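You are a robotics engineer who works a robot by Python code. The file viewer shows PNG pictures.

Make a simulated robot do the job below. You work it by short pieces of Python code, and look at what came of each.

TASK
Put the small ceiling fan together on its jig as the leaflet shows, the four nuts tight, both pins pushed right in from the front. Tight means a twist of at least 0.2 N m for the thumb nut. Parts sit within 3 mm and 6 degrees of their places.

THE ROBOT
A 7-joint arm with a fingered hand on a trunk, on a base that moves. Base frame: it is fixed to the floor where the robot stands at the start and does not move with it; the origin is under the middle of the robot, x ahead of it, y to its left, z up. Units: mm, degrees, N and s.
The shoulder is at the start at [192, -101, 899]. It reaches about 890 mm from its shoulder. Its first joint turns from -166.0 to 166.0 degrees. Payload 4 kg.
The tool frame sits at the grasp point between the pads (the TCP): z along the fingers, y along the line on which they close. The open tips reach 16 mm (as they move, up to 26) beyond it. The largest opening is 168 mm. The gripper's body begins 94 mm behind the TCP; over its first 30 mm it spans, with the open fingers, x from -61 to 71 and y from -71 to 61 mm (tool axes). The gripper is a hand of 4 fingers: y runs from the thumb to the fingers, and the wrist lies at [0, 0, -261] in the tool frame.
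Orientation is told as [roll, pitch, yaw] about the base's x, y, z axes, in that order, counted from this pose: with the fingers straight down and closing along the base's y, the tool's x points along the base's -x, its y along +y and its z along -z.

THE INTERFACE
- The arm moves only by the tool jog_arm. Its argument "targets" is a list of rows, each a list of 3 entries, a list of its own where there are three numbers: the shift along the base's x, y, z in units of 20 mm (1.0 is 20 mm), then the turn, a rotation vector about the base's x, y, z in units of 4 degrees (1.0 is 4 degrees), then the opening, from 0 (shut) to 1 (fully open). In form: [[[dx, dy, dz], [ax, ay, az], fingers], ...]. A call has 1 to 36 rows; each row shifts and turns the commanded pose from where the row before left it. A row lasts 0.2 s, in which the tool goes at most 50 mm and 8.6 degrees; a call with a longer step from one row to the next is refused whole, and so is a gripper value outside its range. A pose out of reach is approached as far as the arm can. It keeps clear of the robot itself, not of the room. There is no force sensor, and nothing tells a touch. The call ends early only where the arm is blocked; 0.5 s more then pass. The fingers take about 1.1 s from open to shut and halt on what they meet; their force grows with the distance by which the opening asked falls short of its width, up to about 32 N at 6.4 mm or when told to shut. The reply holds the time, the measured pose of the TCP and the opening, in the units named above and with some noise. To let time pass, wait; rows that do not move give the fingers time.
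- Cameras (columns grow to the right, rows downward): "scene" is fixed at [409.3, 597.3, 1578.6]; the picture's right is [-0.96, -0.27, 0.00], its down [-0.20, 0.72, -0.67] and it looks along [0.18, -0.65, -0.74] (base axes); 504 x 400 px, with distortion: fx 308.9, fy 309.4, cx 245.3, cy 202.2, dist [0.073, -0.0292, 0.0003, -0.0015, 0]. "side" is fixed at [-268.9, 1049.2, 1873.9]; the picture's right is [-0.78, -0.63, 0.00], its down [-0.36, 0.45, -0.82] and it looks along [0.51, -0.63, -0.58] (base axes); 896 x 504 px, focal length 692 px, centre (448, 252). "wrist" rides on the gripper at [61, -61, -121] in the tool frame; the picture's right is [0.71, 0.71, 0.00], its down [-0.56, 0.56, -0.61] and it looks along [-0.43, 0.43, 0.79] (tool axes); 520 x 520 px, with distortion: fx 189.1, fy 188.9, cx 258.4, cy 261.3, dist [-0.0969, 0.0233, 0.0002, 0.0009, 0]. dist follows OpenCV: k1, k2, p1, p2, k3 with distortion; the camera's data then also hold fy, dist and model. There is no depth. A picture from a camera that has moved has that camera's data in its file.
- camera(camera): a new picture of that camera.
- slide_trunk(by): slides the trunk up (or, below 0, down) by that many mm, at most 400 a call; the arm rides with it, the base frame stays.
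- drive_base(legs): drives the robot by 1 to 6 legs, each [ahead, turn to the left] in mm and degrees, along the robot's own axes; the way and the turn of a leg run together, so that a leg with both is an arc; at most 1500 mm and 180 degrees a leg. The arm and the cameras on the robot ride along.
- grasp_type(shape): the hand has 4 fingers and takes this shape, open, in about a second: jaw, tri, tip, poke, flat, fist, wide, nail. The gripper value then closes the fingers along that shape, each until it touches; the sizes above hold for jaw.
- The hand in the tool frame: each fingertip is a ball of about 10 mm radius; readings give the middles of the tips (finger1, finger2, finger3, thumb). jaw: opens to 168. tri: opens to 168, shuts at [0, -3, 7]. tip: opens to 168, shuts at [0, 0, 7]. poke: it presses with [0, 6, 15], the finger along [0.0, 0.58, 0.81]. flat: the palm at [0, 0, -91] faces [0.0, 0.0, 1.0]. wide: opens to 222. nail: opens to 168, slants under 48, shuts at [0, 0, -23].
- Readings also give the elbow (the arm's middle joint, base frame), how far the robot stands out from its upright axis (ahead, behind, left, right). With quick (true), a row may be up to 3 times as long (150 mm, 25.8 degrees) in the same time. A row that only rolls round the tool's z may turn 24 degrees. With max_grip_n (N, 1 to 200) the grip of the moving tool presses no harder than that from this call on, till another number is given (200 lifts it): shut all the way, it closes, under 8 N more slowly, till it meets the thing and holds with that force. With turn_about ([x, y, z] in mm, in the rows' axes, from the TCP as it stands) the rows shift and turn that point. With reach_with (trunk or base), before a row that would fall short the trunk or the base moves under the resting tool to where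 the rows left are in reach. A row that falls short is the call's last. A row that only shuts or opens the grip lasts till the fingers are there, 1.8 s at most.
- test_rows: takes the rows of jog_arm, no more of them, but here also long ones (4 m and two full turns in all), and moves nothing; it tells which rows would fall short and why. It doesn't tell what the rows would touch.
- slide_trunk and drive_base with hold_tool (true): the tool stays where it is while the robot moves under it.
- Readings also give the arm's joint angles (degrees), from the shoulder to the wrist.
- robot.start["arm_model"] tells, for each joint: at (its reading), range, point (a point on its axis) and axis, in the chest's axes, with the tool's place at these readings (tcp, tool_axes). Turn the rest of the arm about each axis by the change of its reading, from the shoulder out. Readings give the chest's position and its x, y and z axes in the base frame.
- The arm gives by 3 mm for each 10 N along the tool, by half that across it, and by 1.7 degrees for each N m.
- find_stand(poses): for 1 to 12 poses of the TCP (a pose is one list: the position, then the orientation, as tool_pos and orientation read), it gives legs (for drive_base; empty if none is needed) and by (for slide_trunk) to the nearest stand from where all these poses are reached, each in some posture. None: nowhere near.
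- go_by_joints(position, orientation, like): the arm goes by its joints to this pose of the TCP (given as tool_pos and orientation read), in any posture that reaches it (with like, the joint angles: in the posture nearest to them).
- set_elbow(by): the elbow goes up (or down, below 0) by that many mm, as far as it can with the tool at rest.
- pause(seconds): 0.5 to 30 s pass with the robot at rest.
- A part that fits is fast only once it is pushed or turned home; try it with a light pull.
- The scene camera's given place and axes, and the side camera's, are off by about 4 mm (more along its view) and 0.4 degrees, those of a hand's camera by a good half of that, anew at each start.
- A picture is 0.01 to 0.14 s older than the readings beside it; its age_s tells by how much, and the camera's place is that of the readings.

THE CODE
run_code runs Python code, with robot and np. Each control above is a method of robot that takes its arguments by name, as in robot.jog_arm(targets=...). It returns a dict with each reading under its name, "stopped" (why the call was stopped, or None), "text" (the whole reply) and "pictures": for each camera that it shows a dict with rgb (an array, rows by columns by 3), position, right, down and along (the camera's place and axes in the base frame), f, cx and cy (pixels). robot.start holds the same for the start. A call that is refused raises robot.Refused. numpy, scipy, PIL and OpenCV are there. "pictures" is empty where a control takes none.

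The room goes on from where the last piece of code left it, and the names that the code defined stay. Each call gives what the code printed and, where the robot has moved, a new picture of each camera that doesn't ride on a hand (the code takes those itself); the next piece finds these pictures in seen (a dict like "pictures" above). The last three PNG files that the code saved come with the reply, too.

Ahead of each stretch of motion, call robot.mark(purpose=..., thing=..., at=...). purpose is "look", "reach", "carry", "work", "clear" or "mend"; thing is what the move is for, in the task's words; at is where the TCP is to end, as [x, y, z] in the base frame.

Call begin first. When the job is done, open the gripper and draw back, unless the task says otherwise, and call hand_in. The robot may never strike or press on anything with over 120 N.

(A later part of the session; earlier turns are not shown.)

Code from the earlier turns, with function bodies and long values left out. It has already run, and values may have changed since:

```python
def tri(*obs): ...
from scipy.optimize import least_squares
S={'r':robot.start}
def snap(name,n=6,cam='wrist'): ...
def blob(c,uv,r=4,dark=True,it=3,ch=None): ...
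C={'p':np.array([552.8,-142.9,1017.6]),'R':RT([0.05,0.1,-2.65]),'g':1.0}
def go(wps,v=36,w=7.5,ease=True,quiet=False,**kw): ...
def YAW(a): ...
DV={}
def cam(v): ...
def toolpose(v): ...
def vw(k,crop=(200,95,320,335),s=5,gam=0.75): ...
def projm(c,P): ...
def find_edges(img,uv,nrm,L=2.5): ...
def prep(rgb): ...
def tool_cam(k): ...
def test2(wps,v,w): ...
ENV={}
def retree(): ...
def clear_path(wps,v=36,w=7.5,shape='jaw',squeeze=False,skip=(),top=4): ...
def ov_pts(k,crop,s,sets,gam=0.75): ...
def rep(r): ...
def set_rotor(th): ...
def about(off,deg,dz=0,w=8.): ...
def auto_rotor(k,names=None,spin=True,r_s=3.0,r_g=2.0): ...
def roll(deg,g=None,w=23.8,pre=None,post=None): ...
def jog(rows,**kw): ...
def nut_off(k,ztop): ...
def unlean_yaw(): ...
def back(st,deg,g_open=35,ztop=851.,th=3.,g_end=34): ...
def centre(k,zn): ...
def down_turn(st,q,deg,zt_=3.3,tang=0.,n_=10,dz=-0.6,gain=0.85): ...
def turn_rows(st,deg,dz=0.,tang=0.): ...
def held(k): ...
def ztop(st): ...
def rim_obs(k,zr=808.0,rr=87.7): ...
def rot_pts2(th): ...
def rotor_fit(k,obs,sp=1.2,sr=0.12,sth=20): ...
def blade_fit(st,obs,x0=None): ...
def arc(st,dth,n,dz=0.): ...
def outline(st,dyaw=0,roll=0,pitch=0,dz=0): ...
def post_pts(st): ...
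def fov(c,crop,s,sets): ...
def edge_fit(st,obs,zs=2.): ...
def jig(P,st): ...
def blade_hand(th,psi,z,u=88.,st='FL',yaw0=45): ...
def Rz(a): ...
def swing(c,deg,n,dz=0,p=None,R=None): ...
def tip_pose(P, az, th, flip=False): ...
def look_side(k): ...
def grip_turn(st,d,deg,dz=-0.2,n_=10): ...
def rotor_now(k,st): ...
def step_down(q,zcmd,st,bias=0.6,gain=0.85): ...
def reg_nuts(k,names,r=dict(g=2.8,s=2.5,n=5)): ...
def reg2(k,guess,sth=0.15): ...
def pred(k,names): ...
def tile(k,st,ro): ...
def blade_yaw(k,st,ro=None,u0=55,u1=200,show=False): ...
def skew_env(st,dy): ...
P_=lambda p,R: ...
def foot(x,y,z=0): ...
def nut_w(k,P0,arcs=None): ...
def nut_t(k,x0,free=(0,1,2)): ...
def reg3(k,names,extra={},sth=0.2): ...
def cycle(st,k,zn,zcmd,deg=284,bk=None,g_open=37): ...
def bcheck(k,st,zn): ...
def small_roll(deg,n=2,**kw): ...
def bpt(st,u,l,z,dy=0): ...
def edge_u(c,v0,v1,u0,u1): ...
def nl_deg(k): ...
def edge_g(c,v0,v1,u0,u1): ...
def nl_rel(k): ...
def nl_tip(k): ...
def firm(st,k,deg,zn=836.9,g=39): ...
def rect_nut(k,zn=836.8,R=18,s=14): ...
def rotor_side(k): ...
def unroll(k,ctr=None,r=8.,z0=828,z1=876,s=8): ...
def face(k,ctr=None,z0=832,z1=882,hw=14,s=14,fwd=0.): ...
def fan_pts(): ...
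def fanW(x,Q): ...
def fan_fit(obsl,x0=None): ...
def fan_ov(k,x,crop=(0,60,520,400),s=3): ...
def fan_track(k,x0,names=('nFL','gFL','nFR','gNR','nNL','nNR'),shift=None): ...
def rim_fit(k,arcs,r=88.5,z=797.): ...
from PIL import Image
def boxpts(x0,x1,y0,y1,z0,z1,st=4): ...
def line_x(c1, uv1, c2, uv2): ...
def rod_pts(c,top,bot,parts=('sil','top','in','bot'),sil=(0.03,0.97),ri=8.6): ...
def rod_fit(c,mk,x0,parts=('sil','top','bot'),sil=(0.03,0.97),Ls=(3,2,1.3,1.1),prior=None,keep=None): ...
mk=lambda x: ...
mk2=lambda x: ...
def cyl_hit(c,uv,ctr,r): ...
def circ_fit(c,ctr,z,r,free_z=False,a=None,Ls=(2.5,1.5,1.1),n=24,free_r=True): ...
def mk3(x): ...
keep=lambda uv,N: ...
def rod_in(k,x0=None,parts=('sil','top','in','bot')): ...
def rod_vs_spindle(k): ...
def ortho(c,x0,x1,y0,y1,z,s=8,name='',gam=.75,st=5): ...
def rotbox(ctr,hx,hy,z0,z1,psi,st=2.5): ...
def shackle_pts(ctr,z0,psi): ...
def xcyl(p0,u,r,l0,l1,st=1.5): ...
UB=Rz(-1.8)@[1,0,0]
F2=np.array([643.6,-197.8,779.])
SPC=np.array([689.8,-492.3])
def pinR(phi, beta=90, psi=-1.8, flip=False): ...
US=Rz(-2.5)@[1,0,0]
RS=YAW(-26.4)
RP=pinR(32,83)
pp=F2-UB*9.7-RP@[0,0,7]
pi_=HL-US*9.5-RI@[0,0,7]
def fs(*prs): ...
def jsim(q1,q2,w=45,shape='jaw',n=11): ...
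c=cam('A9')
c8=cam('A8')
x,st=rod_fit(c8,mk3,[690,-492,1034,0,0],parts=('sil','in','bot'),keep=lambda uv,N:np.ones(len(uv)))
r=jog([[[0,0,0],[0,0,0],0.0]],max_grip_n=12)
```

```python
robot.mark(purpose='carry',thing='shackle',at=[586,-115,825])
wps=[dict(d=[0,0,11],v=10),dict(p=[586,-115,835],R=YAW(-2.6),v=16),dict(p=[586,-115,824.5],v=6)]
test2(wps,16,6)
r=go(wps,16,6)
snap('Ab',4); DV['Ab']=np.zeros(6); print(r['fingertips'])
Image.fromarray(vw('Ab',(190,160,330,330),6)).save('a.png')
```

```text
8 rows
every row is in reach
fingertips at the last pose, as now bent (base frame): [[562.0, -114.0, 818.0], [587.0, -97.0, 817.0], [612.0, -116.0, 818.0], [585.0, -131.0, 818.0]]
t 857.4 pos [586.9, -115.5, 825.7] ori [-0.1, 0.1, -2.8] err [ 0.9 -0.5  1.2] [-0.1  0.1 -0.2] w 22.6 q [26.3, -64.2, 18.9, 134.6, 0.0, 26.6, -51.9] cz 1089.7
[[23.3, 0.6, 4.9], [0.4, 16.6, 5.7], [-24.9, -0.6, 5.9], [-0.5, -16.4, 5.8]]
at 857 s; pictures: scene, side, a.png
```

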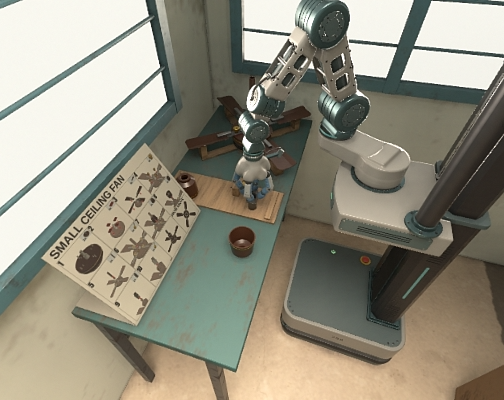

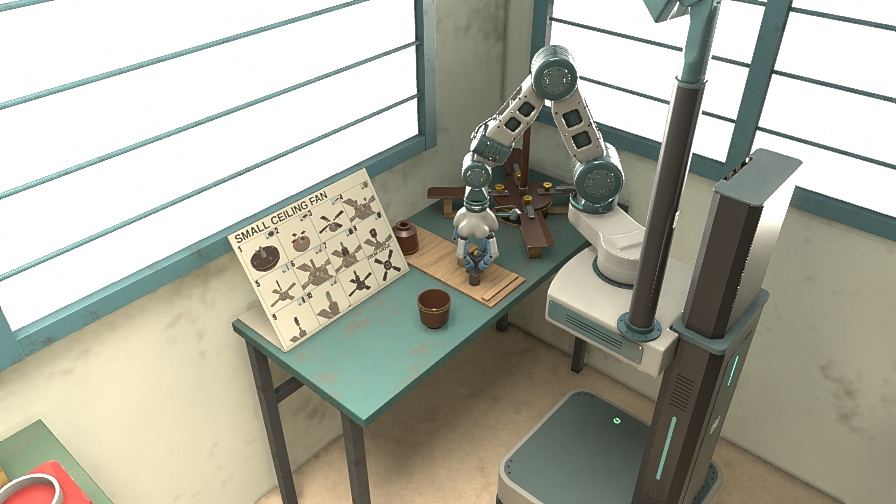

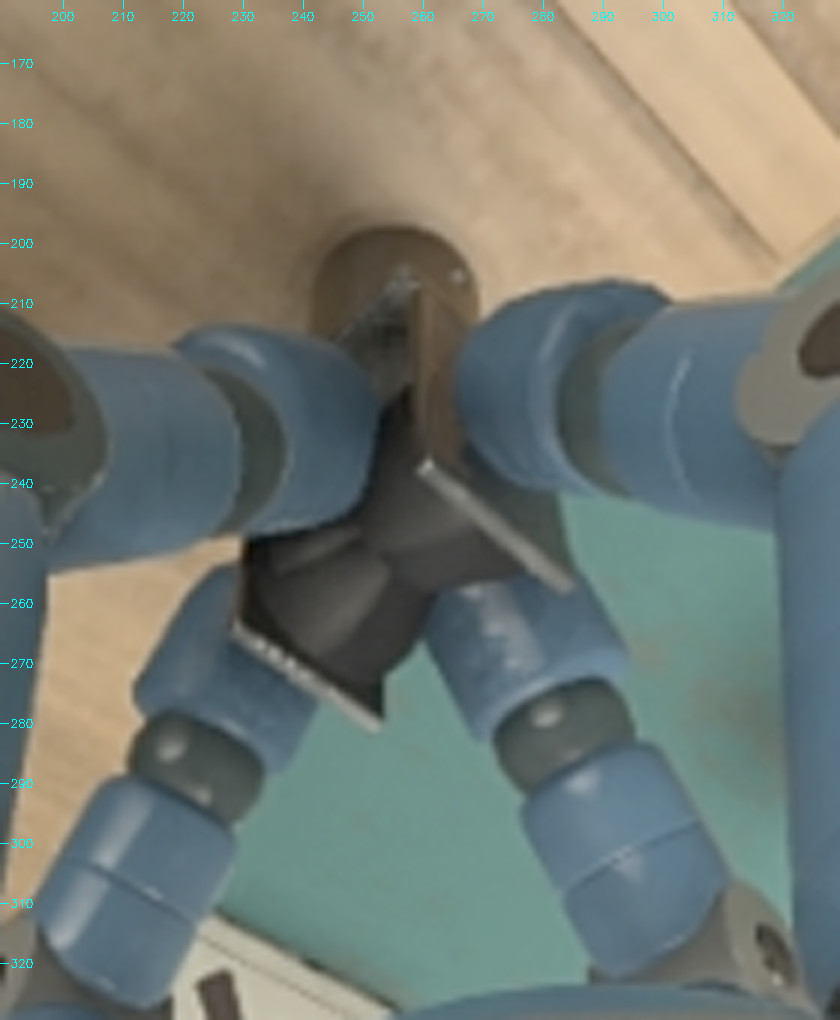

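```python
SH=np.array([586.5,-115.3]); ENV['shackle']=shackle_pts(SH,748,-2.8); retree()
Csave=dict(C); C=dict(p=np.array([586,-120,866.]),R=YAW(-2.6),g=1.0)
pre=F2-UB*(9.7+17)-RP@[0,0,7]
wps=[dict(p=[594,-185,850],R=pinR(16,86),g=50),dict(p=pre+[-4,-6,16],R=RP,g=22),dict(p=pre,g=21,v=14)]
print(clear_path(wps,26,6,'tip',top=6))
C=Csave
test2([dict(p=[586,-120,866],g=58)]+wps+[dict(p=pp),dict(p=pp-UB*42),dict(d=[0,-10,90]),dict(p=pi_-US*60+[0,0,25]),dict(p=pi_-US*45),dict(p=pi_)],36,7)
```

```text
(8, [(7.5, 'shackle', 'f2', 2), (9.3, 'pin1', 'f2', 7), (10.4, 'pin2', 'th', 7), (11.3, 'table', 'th', 7), (16.1, 'bladeNL', 'cam', 7), (17.1, 'block', 'f2', 7)])
23 rows
every row is in reach
fingertips at the last pose, as now bent (base frame): [[645.0, -490.0, 855.0], [669.0, -478.0, 867.0], [694.0, -495.0, 861.0], [668.0, -506.0, 849.0]]
at 857 s; pictures: scene, side
```

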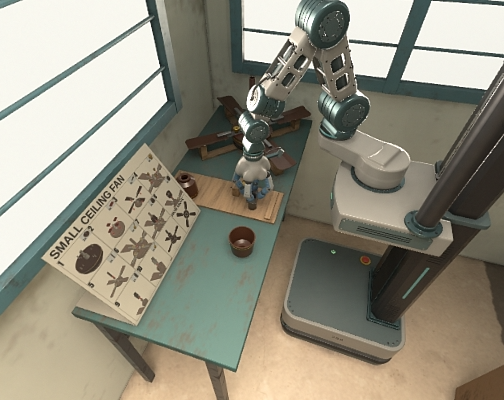

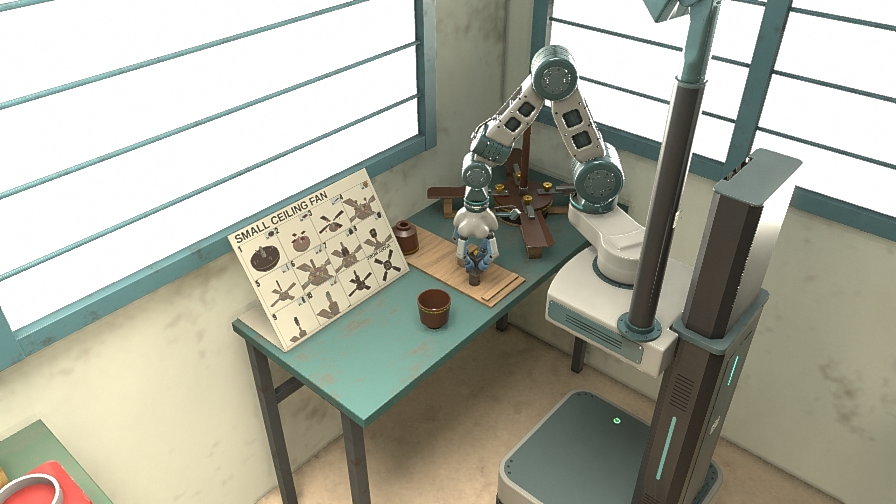

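```python
robot.mark(purpose='clear',thing='shackle',at=[586,-118,870])
r=jog([[[0,0,0],[0,0,0],58/168]]); C['g']=58/168
r=go([dict(d=[0,0,30],v=24),dict(p=[586,-120,872],g=90,v=24)],24,6,quiet=True)
robot.mark(purpose='reach',thing='pin',at=[float(v) for v in pp])
S['r']=robot.grasp_type(shape='tip'); C['g']=1.0
wps=[dict(p=[594,-185,862],R=pinR(14,86),g=50,v=22),dict(p=pre+[-4,-6,18],R=RP,g=22),dict(p=pre,g=21,v=12)]
print(clear_path(wps,24,6,'tip',top=6))
r=go(wps,24,6); print(r['fingertips'])
snap('Ac',6); DV['Ac']=np.zeros(6)
sets=[(ENV['pin2'][::5],(0,255,0)),(ENV['pin1'][::5],(255,0,0))]
Image.fromarray(np.hstack([vw('Ac',(200,180,330,310),7),ov_pts('Ac',(200,180,330,310),7,sets)])).save('a.png')
Image.fromarray(vw('Ac',(0,0,520,400),2)).save('b.png')
```

```text
t 858.6 pos [586.9, -115.4, 825.6] ori [-0.1, 0.1, -2.8] err [ 0.9 -0.4  1.1] [-0.1, 0.1, -0.2] w 59.7 q [26.3, -64.2, 18.9, 134.6, 0.0, 26.5, -51.9]
(9, [(9.3, 'pin1', 'f2', 8), (10.4, 'pin2', 'th', 8), (11.3, 'table', 'th', 8), (15.5, 'shackle', 'f2', 3), (16.1, 'bladeNL', 'cam', 8), (17.1, 'block', 'f2', 8)])
t 863.2 pos [616.4, -199.8, 784.7] ori [32.2, -6.1, -5.5] err [ 0.46  0.81 -0.19] [-0.01 -0.17  0.02] w 29.1 q [57.9, -52.8, 39.9, 129.6, -32.7, 4.8, -89.5] cz 1089.2
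[[124.3, -0.5, -12.8], [0.1, 24.0, 7.3], [-124.7, -0.5, -12.4], [-0.1, -22.1, 7.4]]
at 863 s; pictures: scene, side, a.png, b.png
```

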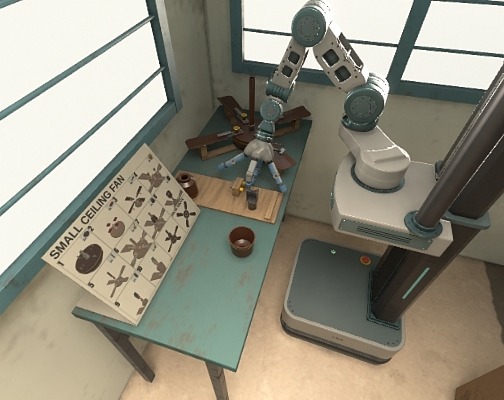

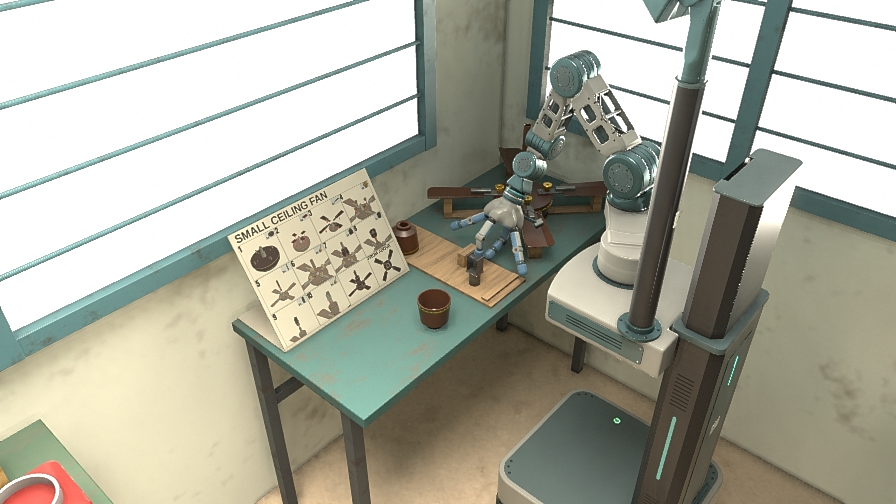

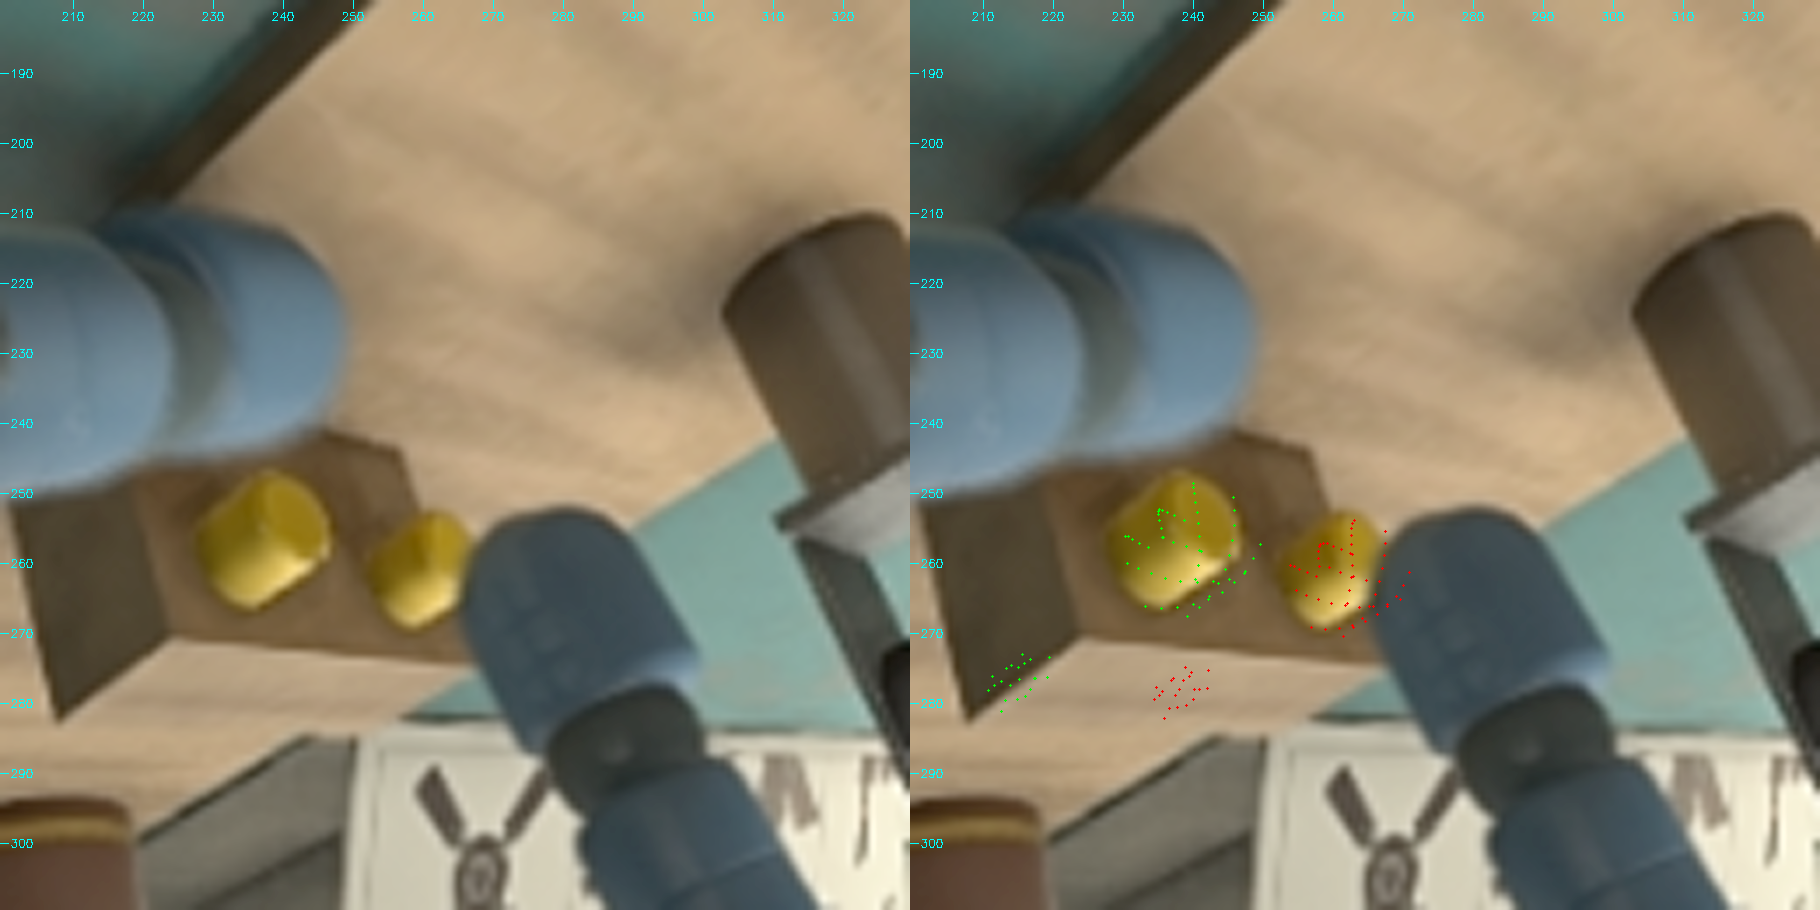

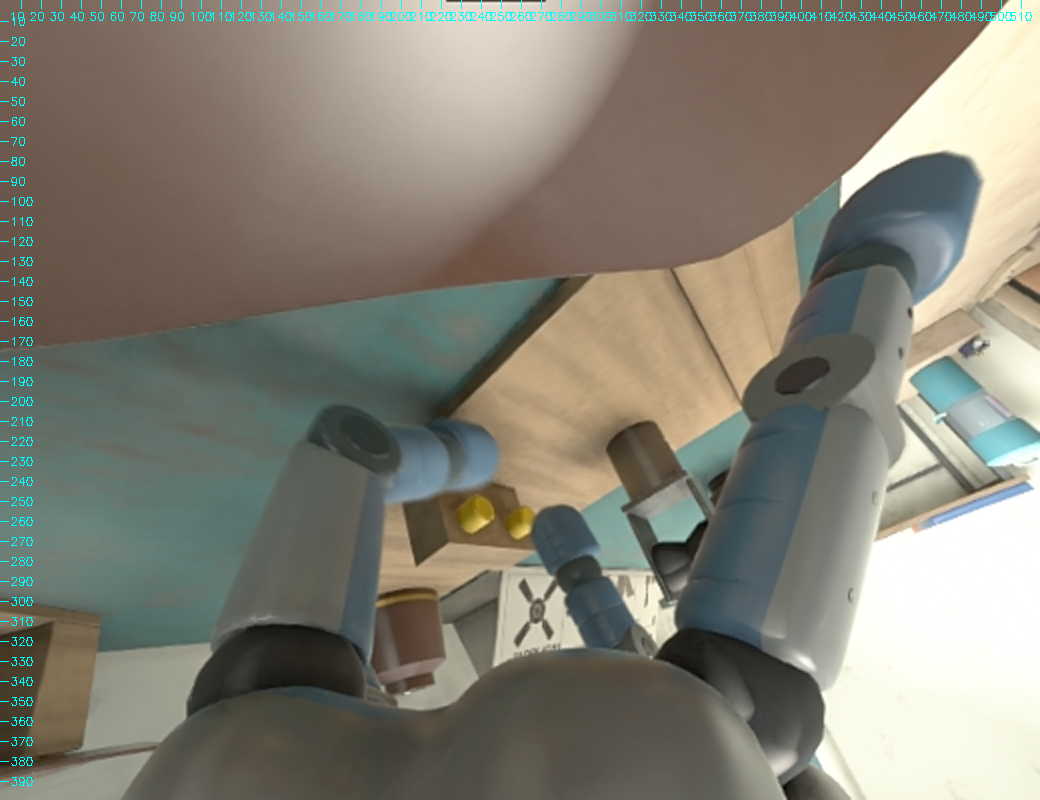

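```python
def cyl_edge(c,p0,u,r,l0,l1,ends=(True,True),ns=7,na=10,fil=0.0):
    # outline points of a cylinder p0+u*l, l0<l1 ; returns P,T
    u=u/np.linalg.norm(u); mid=p0+u*(l0+l1)/2; d=c['position']-mid; ax_=d@u; d=d-u*ax_; D=np.linalg.norm(d); f_=d/D; e=np.cross(u,f_); ph=np.arccos(r/D)
    P=[];T=[]
    for sg in (1,-1):
        for l in np.linspace(l0+.15*(l1-l0),l1-.15*(l1-l0),ns): P.append(p0+u*l+r*(np.cos(ph)*f_+sg*np.sin(ph)*e)); T.append(u)
    for l,on,sg in ((l0,ends[0],-1),(l1,ends[1],1)):
        if not on: continue
        facing=(c['position']-(p0+u*l))@u*sg>0
        for t in np.radians(np.linspace(115,245,na) if facing else np.linspace(-65,65,na)):
            P.append(p0+u*(l-sg*fil*.3)+(r-fil*.3)*(np.cos(t)*f_+np.sin(t)*e)); T.append(-np.sin(t)*f_+np.cos(t)*e)
    return np.array(P),np.array(T)
def gen_fit(views,x0,Ls=(3,2,1.3,1.1),prior=None,thr=12,fs_=0.2):
    # views: list of (cam, img, model(c,x)->P,T, keep(uv) or None)
    x=np.array(x0,float)
    for L in Ls:
        dat=[]
        for c,img,mod,keep in views:
            P,T=mod(c,x); uv=projm(c,P); t=projm(c,P+.3*T)-uv; t/=np.linalg.norm(t,axis=1)[:,None]; nr=np.c_[-t[:,1],t[:,0]]
            d,sg=find_edges(img,uv,nr,L); ww=np.clip(sg/thr,0,1)
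            if keep is not None: ww=ww*keep(uv)
            dat.append((c,mod,uv+d[:,None]*nr,nr,ww))
        def res(y):
            r=np.concatenate([((projm(c,mod(c,y)[0])-tg)*nr).sum(1)*ww for c,mod,tg,nr,ww in dat])
            return r if prior is None else np.r_[r,(y-prior[0])/prior[1]*0.15]
        o=least_squares(res,x,loss='soft_l1',f_scale=fs_); x=o.x
    J=o.jac; n=sum(len(d[2]) for d in dat); s=np.sqrt(np.mean(o.fun[:n]**2)); sd_=np.sqrt(np.diag(np.linalg.pinv(J.T@J)))*max(s,.15)
    return x,round(float(s),2),sd_
def yel(c):
    a=c['rgb'].astype(float); y=(a[...,0]+a[...,1])/2-a[...,2]; y=y/(a.sum(2)/3+20)*120; return prep(np.dstack([y,y,y]))
def cat(*l): return np.vstack([a[0] for a in l]),np.vstack([a[1] for a in l])
c=cam('Ac'); print(c['position'],toolpose('Ac')[0])
E_=Rz(-1.8)@[0,1,0]
mod=lambda c,x:cat(cyl_edge(c,x[:3],UB,x[3],-12,0,fil=1),cyl_edge(c,x[:3]+E_*31.6,UB,x[3],-12,0,fil=1))
keep=lambda uv:(uv[:,0]<264.5).astype(float)
x,s,sd_=gen_fit([(c,prep(c['rgb']),mod,keep)],np.r_[F2+[2,0,-1],6.4],prior=(np.r_[F2,6.4],np.array([3,2,3,.3]))); print(x,s,sd_)
c9=cam('A9'); x9,s,sd_=gen_fit([(c9,prep(c9['rgb']),mod,lambda uv:(uv[:,1]>232).astype(float))],np.r_[F2,6.4],prior=(np.r_[F2,6.4],np.array([3,2,3,.3]))); print(x9,s,sd_)
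Image.fromarray(ov_pts('Ac',(195,230,285,290),14,[(mod(c,x)[0],(0,255,0))])).save('a.png')
print('corner',tri((c,(224,270.5)),(cam('o2'),projm(cam('o2'),[643.3,-213.7,779])[0]),(cam('o3'),projm(cam('o3'),[643.5,-212.3,779])[0])))
print(robot.pause(seconds=0.5)['text'] if False else '')
```

```text
[ 537.3  -307.42  848.53] [ 615.95 -201.19  784.67]
[ 643.37 -200.4   777.63    6.45] 0.18 [0.43 0.48 0.29 0.04]
[ 650.79 -197.18  769.13    5.63] 0.45 [2.15 0.28 3.27 0.19]
corner (array([ 645.02, -211.29,  787.84]), [0.3, 1.1, 1.2])
at 863 s; pictures: a.png
```

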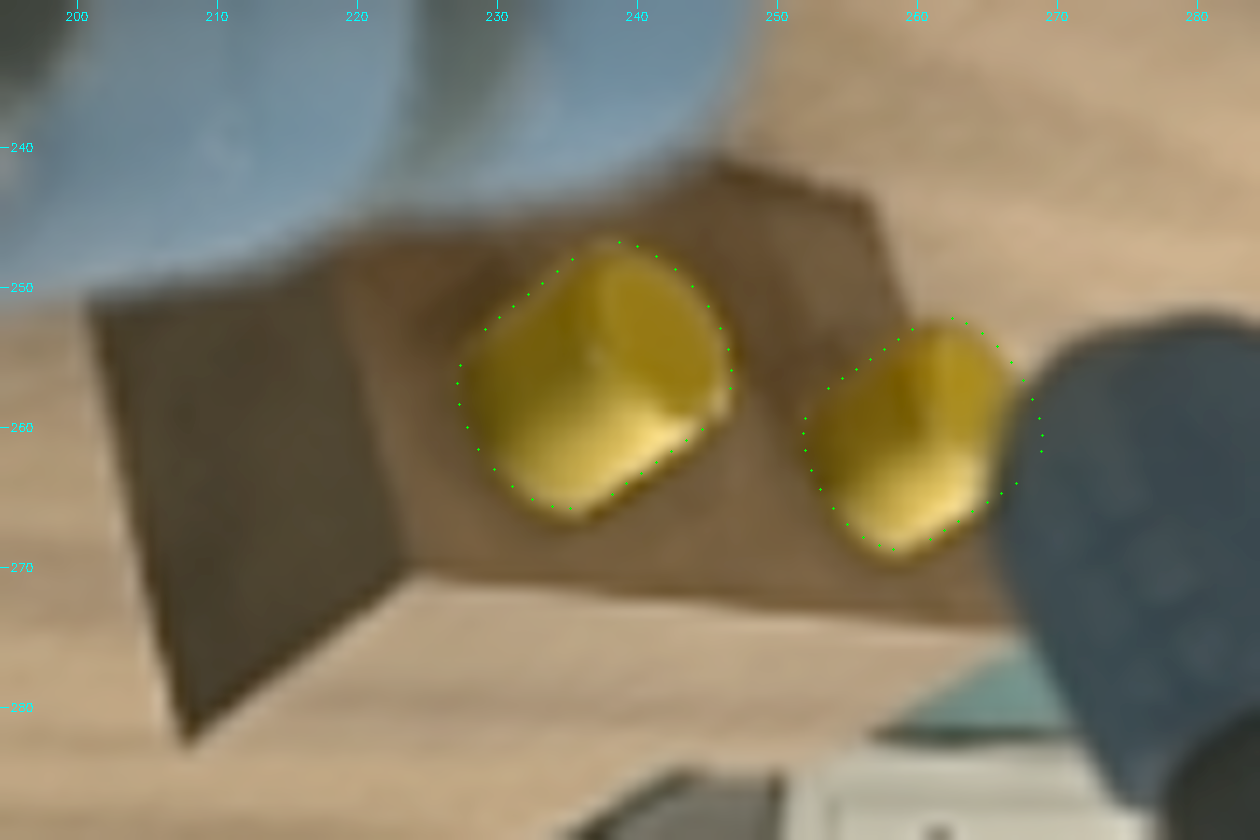

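```python
rr=robot.camera(camera='wrist'); print({k:rr[k] for k in rr if k in('grip_width','fingertips','tool_pos')})
F2=np.array([645.0,-198.8,776.6]); F1=F2+E_*32
ENV['block']=rotbox((658.5,-183.2),13,29,748,788,-1.8,1.5)
ENV['pin1']=np.vstack([xcyl(F1,UB,6.5,-12,0),xcyl(F1,UB,2.5,26,36)]); ENV['pin2']=np.vstack([xcyl(F2,UB,6.5,-12,0),xcyl(F2,UB,2.5,26,36)]); retree()
pp=F2-UB*9.5-RP@[0,0,6.3]+[0,.5,.2]; print(pp,C['p'])
r=go([dict(p=pp-UB*12,g=17,v=6),dict(p=pp,v=6)],6,6); print(r['fingertips'])
snap('Ad',6); DV['Ad']=np.zeros(6)
Image.fromarray(vw('Ad',(210,200,310,290),11)).save('a.png')
```

```text
{}
[ 634.63 -201.29  782.1 ] [ 615.94 -200.61  784.89]
t 864.8 pos [635.9, -201.3, 782.7] ori [32.2, -6.1, -5.5] err [ 1.27 -0.01  0.6 ] [-0.01 -0.17  0.02] w 17.2 q [56.3, -51.0, 41.8, 125.5, -32.8, 6.9, -88.5] cz 1089.2
[[124.3, -0.5, -12.8], [-0.3, 17.7, 6.9], [-124.7, -0.5, -12.4], [-0.5, -17.5, 6.8]]
at 865 s; pictures: scene, side, a.png
```

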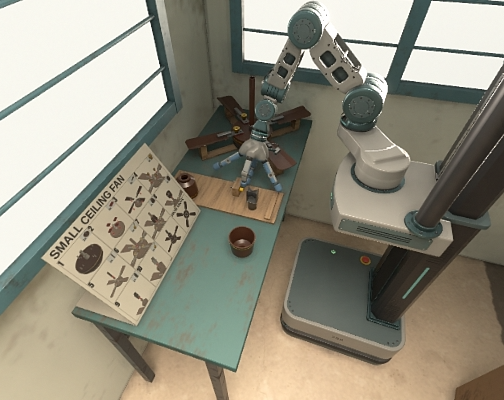

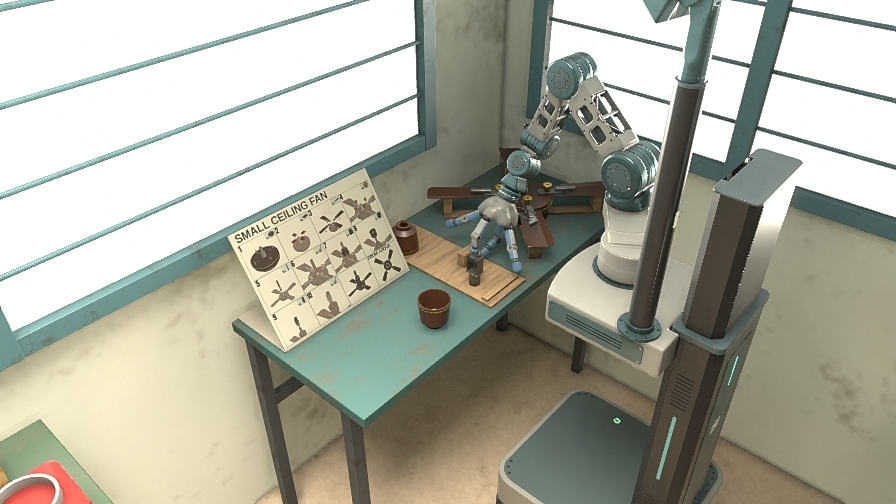

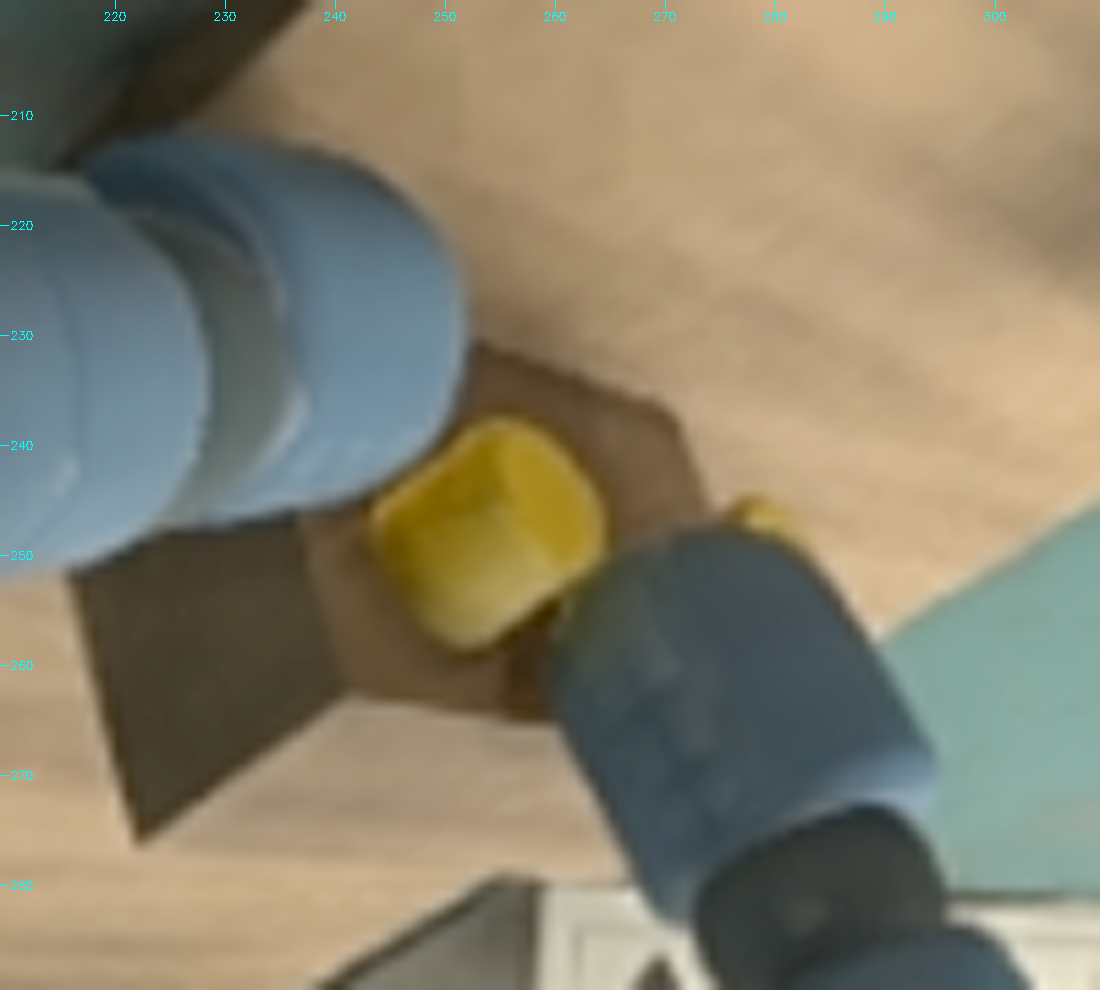

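```python
c=cam('Ad'); tp,tR=toolpose('Ad')
mod1=lambda c,x:cyl_edge(c,x[:3],UB,6.5,-12,0,fil=1)
x,s,sd_=gen_fit([(c,yel(c),mod1,None)],F2,prior=(F2,np.array([1.5,1.5,1.5]))); print(x,s,sd_,'tool',tR.T@(x-tp),'outer',tR.T@(x-UB*12-tp))
x_,s,sd_=gen_fit([(c,prep(c['rgb']),mod1,None)],F2,prior=(F2,np.array([1.5,1.5,1.5]))); print(x_,s,sd_,'tool',tR.T@(x_-tp))
def sph_edge(c,p,r,a0=0,a1=360,n=24):
    d=p-c['position']; D=np.linalg.norm(d); d/=D; e=np.array(c['right'])-d*(d@c['right']); e/=np.linalg.norm(e); f=np.cross(d,e)
    t=np.radians(np.linspace(a0,a1,n)); ca=np.sqrt(1-(r/D)**2)
    return p-d*r*r/D+r*ca*(np.cos(t)[:,None]*e+np.sin(t)[:,None]*f), -np.sin(t)[:,None]*e+np.cos(t)[:,None]*f
ft=np.array(r['fingertips']); sets=[(mod1(c,x)[0],(0,255,0))]+[(sph_edge(c,tp+tR@ft[i],9.5)[0],(255,0,0)) for i in (1,3)]+[(np.array([tp+tR@(ft[1]*t+ft[3]*(1-t)) for t in np.linspace(0,1,11)]),(255,255,255))]
Image.fromarray(ov_pts('Ad',(210,200,310,290),11,sets)).save('a.png'); print(tp)
```

```text
[ 635.48 -210.6   782.83] 0.55 [1.16 1.61 1.07] tool [-2.41 -4.76 -3.67] outer [ 9.49 -4.73 -5.18]
[ 641.82 -202.63  777.77] 0.44 [0.95 1.26 0.77] tool [-7.37 -0.56  5.66]
[ 633.73 -204.42  782.02]
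at 865 s; pictures: a.png
```

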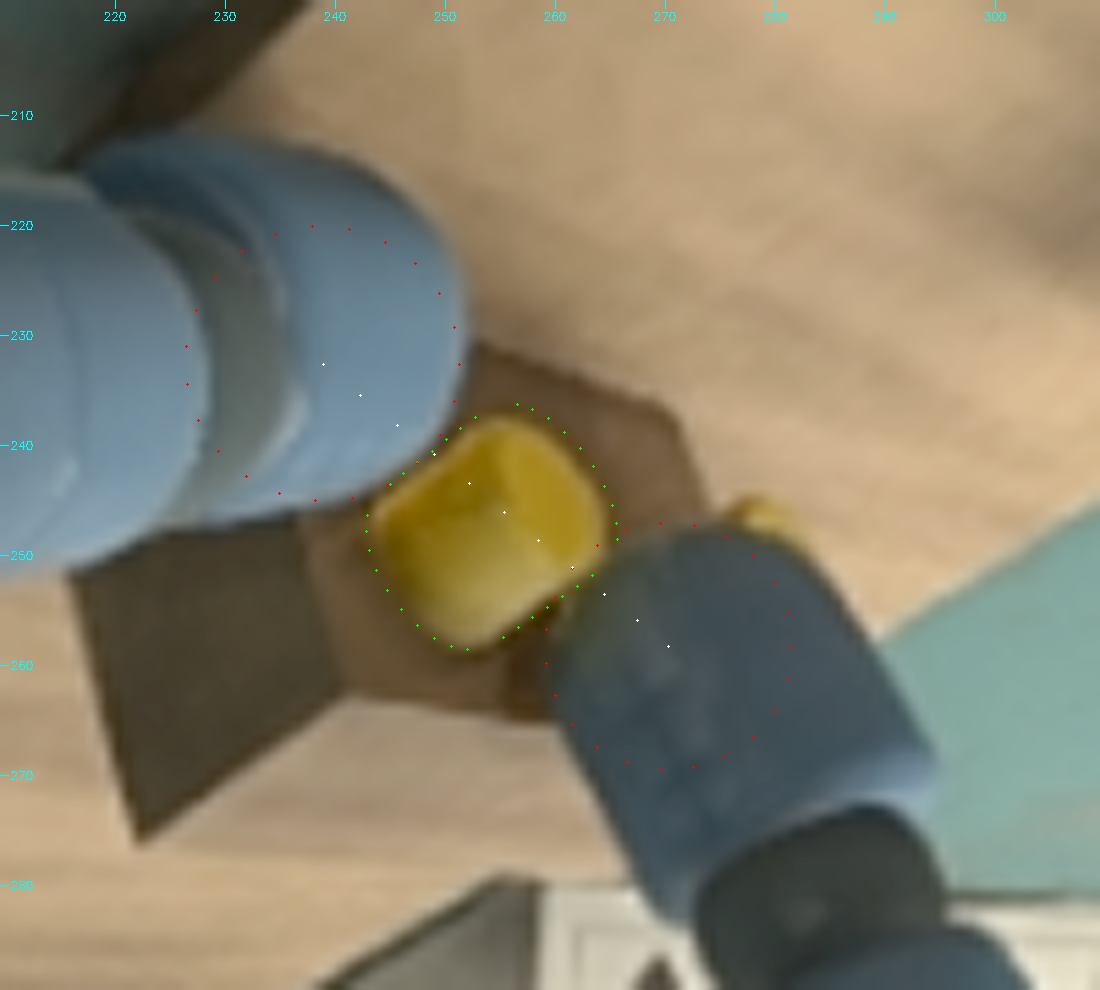

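```python
r=jog([[[0,0,0],[0,0,0],5/168]],max_grip_n=7); C['g']=5/168
print(S['r']['fingertips'])
snap('Ae',6); DV['Ae']=np.zeros(6)
c=cam('Ae'); tp,tR=toolpose('Ae'); ft=np.array(S['r']['fingertips'])
sets=[(sph_edge(c,tp+tR@ft[i],9.5)[0],(255,0,0)) for i in (1,3)]+[(np.array([tp+tR@(ft[1]*t+ft[3]*(1-t)) for t in np.linspace(0,1,11)]),(255,255,255))]
Image.fromarray(ov_pts('Ae',(210,200,310,290),11,sets)).save('a.png')
```

```text
t 866.0 pos [635.9, -200.9, 782.6] ori [32.2, -6.1, -5.5] err [1.27 0.39 0.5 ] [-0.01, -0.17, 0.02] w 11.3 q [56.3, -51.0, 41.8, 125.5, -32.8, 6.9, -88.5]
[[112.2, -0.1, -3.9], [-0.6, 13.8, 6.7], [-113.0, 0.4, -3.4], [0.5, -12.1, 6.3]]
at 866 s; pictures: scene, side, a.png
```

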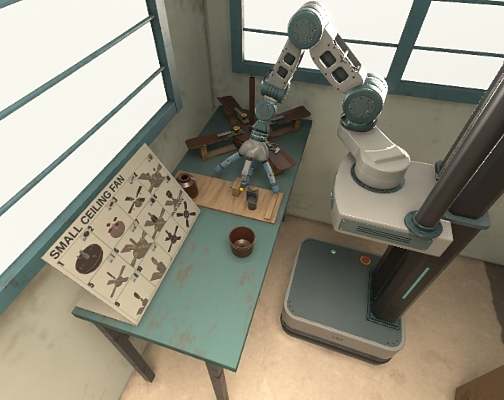

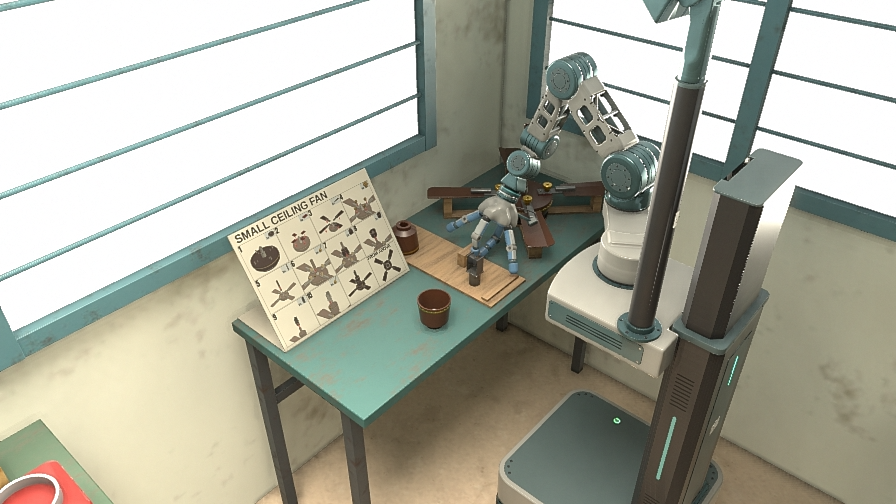

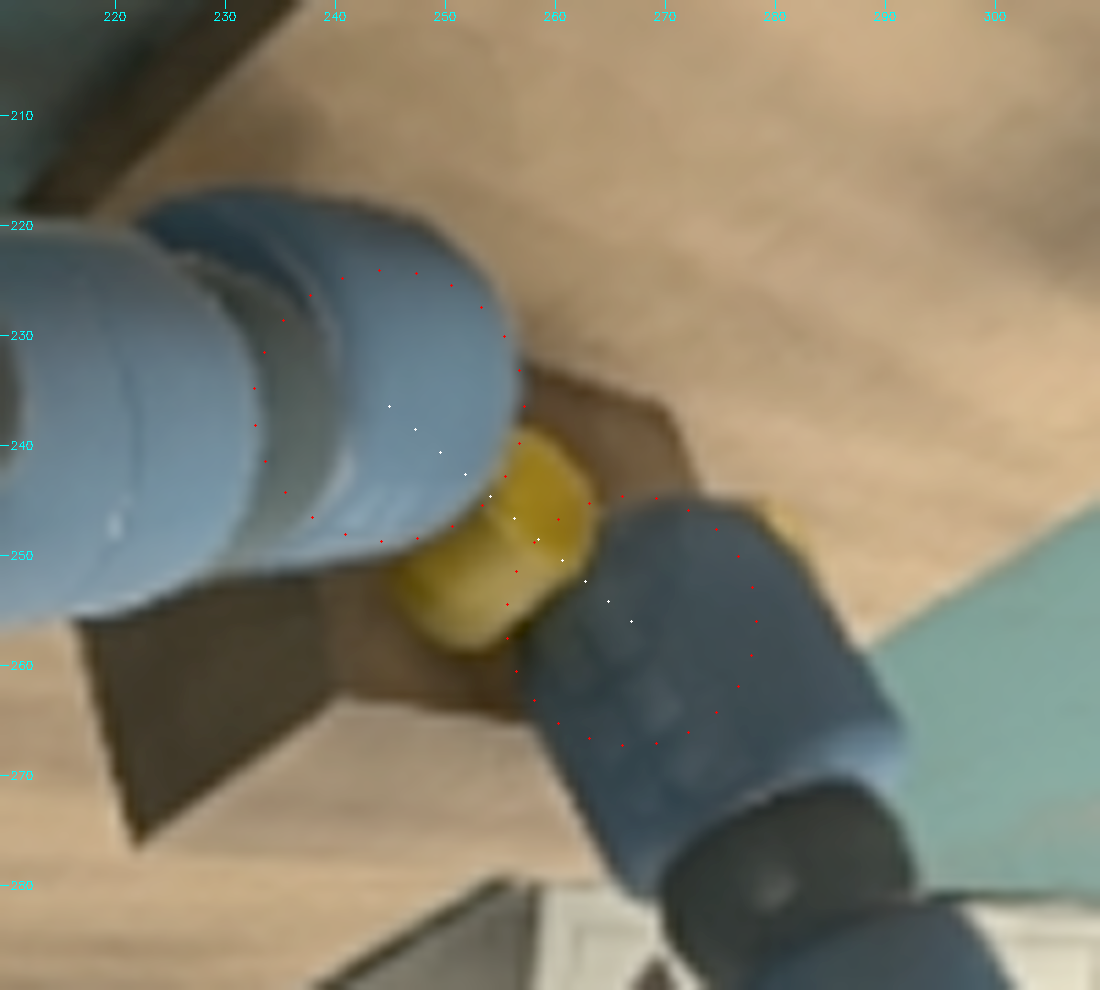

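```python
robot.mark(purpose='carry',thing='pin',at=[float(v) for v in pi_])
r=go([dict(d=-UB*8,v=4),dict(d=-UB*35,v=8)],8,6); print(r['fingertips'])
snap('Af',8); DV['Af']=np.zeros(6)
Image.fromarray(vw('Af',(180,210,290,310),11)).save('a.png')
```

```text
t 867.9 pos [593.3, -200.5, 781.2] ori [32.2, -6.1, -5.6] err [ 1.65 -0.56 -0.9 ] [-0.01 -0.17 -0.08] w 11.3 q [59.3, -54.3, 39.4, 133.9, -32.5, 1.7, -91.4] cz 1089.2
[[97.8, -0.4, 5.0], [-0.6, 13.8, 6.7], [-96.3, -0.3, 4.5], [0.5, -12.1, 6.3]]
at 868 s; pictures: scene, side, a.png
```

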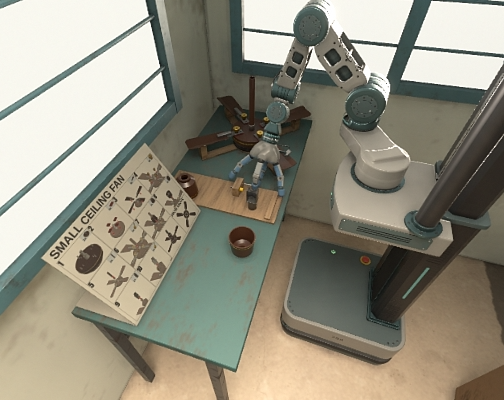

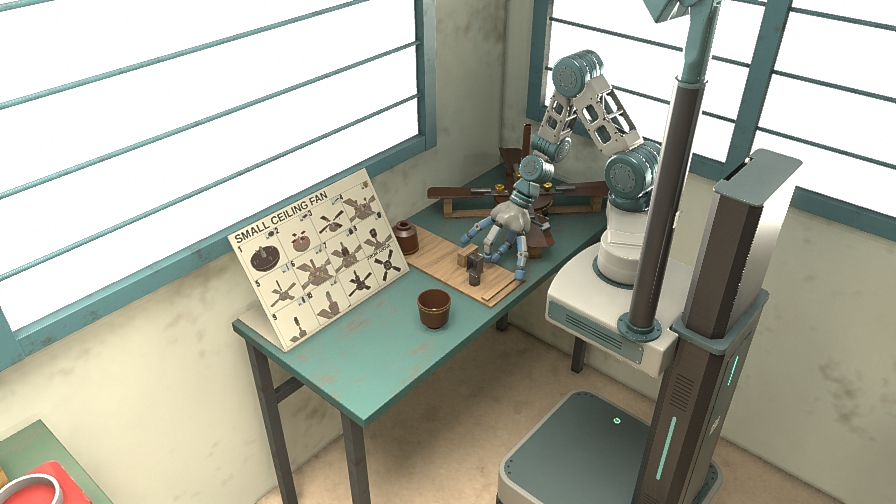

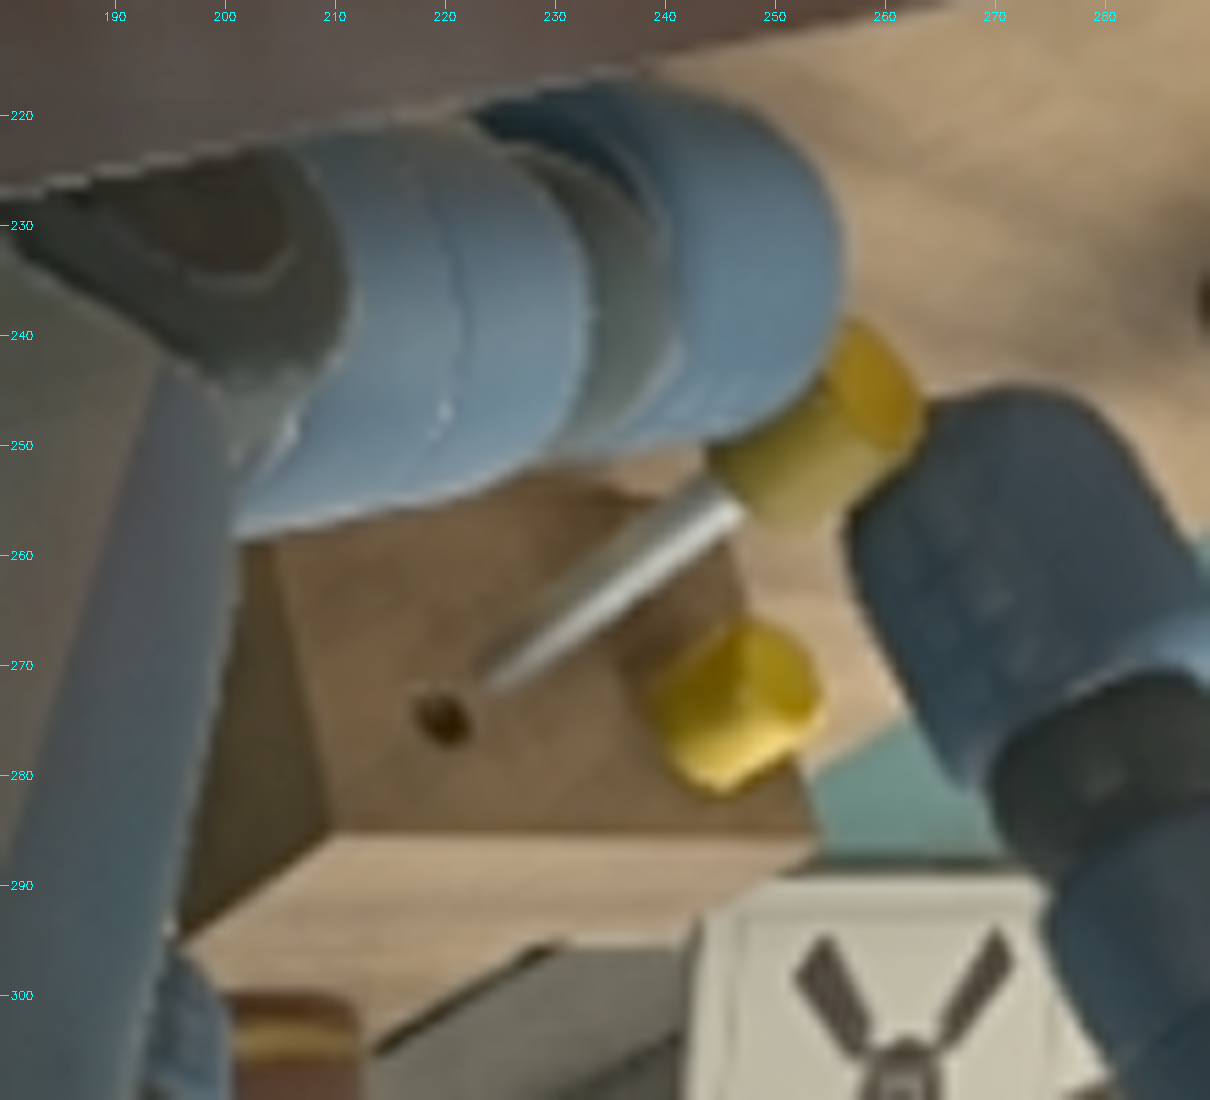

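```python
UT0=RP.T@UB; print('pin dir in tool',UT0)
def pin_pose(x):
    # x: inner-face centre (3, tool frame), two angles (deg) of the axis
    e1=np.array([0,1.,0]); e2=np.cross(UT0,e1); u=UT0+np.radians(x[3])*e1+np.radians(x[4])*e2; return np.array(x[:3]),u/np.linalg.norm(u)
def pin_mod(c,x):
    p,u=pin_pose(x); h=cyl_edge(c,p,u,6.5,-12,0,ends=(True,False),fil=1); s=cyl_edge(c,p,u,2.5,0,35,ends=(False,False),ns=12); return cat(h,s)
def pin_keep(uv):
    m=np.ones(len(uv)); m[(np.hypot(uv[:,0]-244.5,uv[:,1]-236.3)<14.2)]=0; return m
def pin_fit(k,x0,sig=(.6,.6,.6,3,3)):
    c=tool_cam(k); x,s,sd_=gen_fit([(c,prep(c['rgb']),pin_mod,pin_keep)],x0,Ls=(1.6,1.3,1.1),prior=(np.array(x0,float),np.array(sig))); p,u=pin_pose(x); print(k,x,s,sd_,'tip',p+36*u,'px',projm(c,p+36*u)[0]); return x
xp=pin_fit('Af',[-8.2,0.6,7.5,0,0],sig=(.6,.6,.6,.7,.7))
c=tool_cam('Af'); p_,u_=pin_pose(xp); hb=blob(c,(219.7,275),4); print('hole px',hb,'pred',projm(c,p_+42.6*u_)[0])
Image.fromarray(fov(c,(205,230,275,290),15,[(pin_mod(c,xp)[0],(0,255,0)),(np.array([p_+36*u_,p_+42.6*u_]),(255,0,0))])).save('a.png')
RI=pinR(-32,83,-2.8); US=Rz(-2.8)@[1,0,0]; HL=np.r_[SPC,857.]-US*11.1
def tcp_for(gap,R=None): R=RI if R is None else R; return HL-US*gap-R@(p_+36*u_)
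print(tcp_for(7),tcp_for(-36))
wps=[dict(d=[-1,-2,25],v=16),dict(p=[590,-225,862],R=pinR(24,83),v=24),dict(p=[604,-400,892],R=pinR(-28,83,-2.8),v=26),dict(p=tcp_for(12)+[0,32,14],R=RI,v=24),dict(p=tcp_for(7)+[0,12,3],v=12)]
print(clear_path(wps,26,7,'tip',True,('pin2','spindle'),6)); test2(wps+[dict(p=tcp_for(7)),dict(p=tcp_for(-36))],26,7)
```

```text
pin dir in tool [-0.99  0.    0.12]
Af [-8.77  0.36  7.69  0.74 -0.06] 0.3 [0.45 0.49 0.99 0.71 1.29] tip [-44.49   0.82  12.12] px [222.84 271.37]
hole px [219.9  275.21] pred [218.78 274.51]
[ 626.28 -486.39  863.04] [ 669.23 -488.49  863.04]
(17, [(9.7, 'block', 'f3', 0), (12.0, 'nutNL', 'f2', 16), (15.3, 'table', 'f1', 0), (16.6, 'rod', 'f3', 16), (17.2, 'bladeNL', 'cam', 0), (22.9, 'postNL', 'cam', 0)])
20 rows
every row is in reach
fingertips at the last pose, as now bent (base frame): [[573.0, -492.0, 848.0], [670.0, -480.0, 850.0], [766.0, -489.0, 868.0], [669.0, -502.0, 865.0]]
at 868 s; pictures: scene, side, a.png
```

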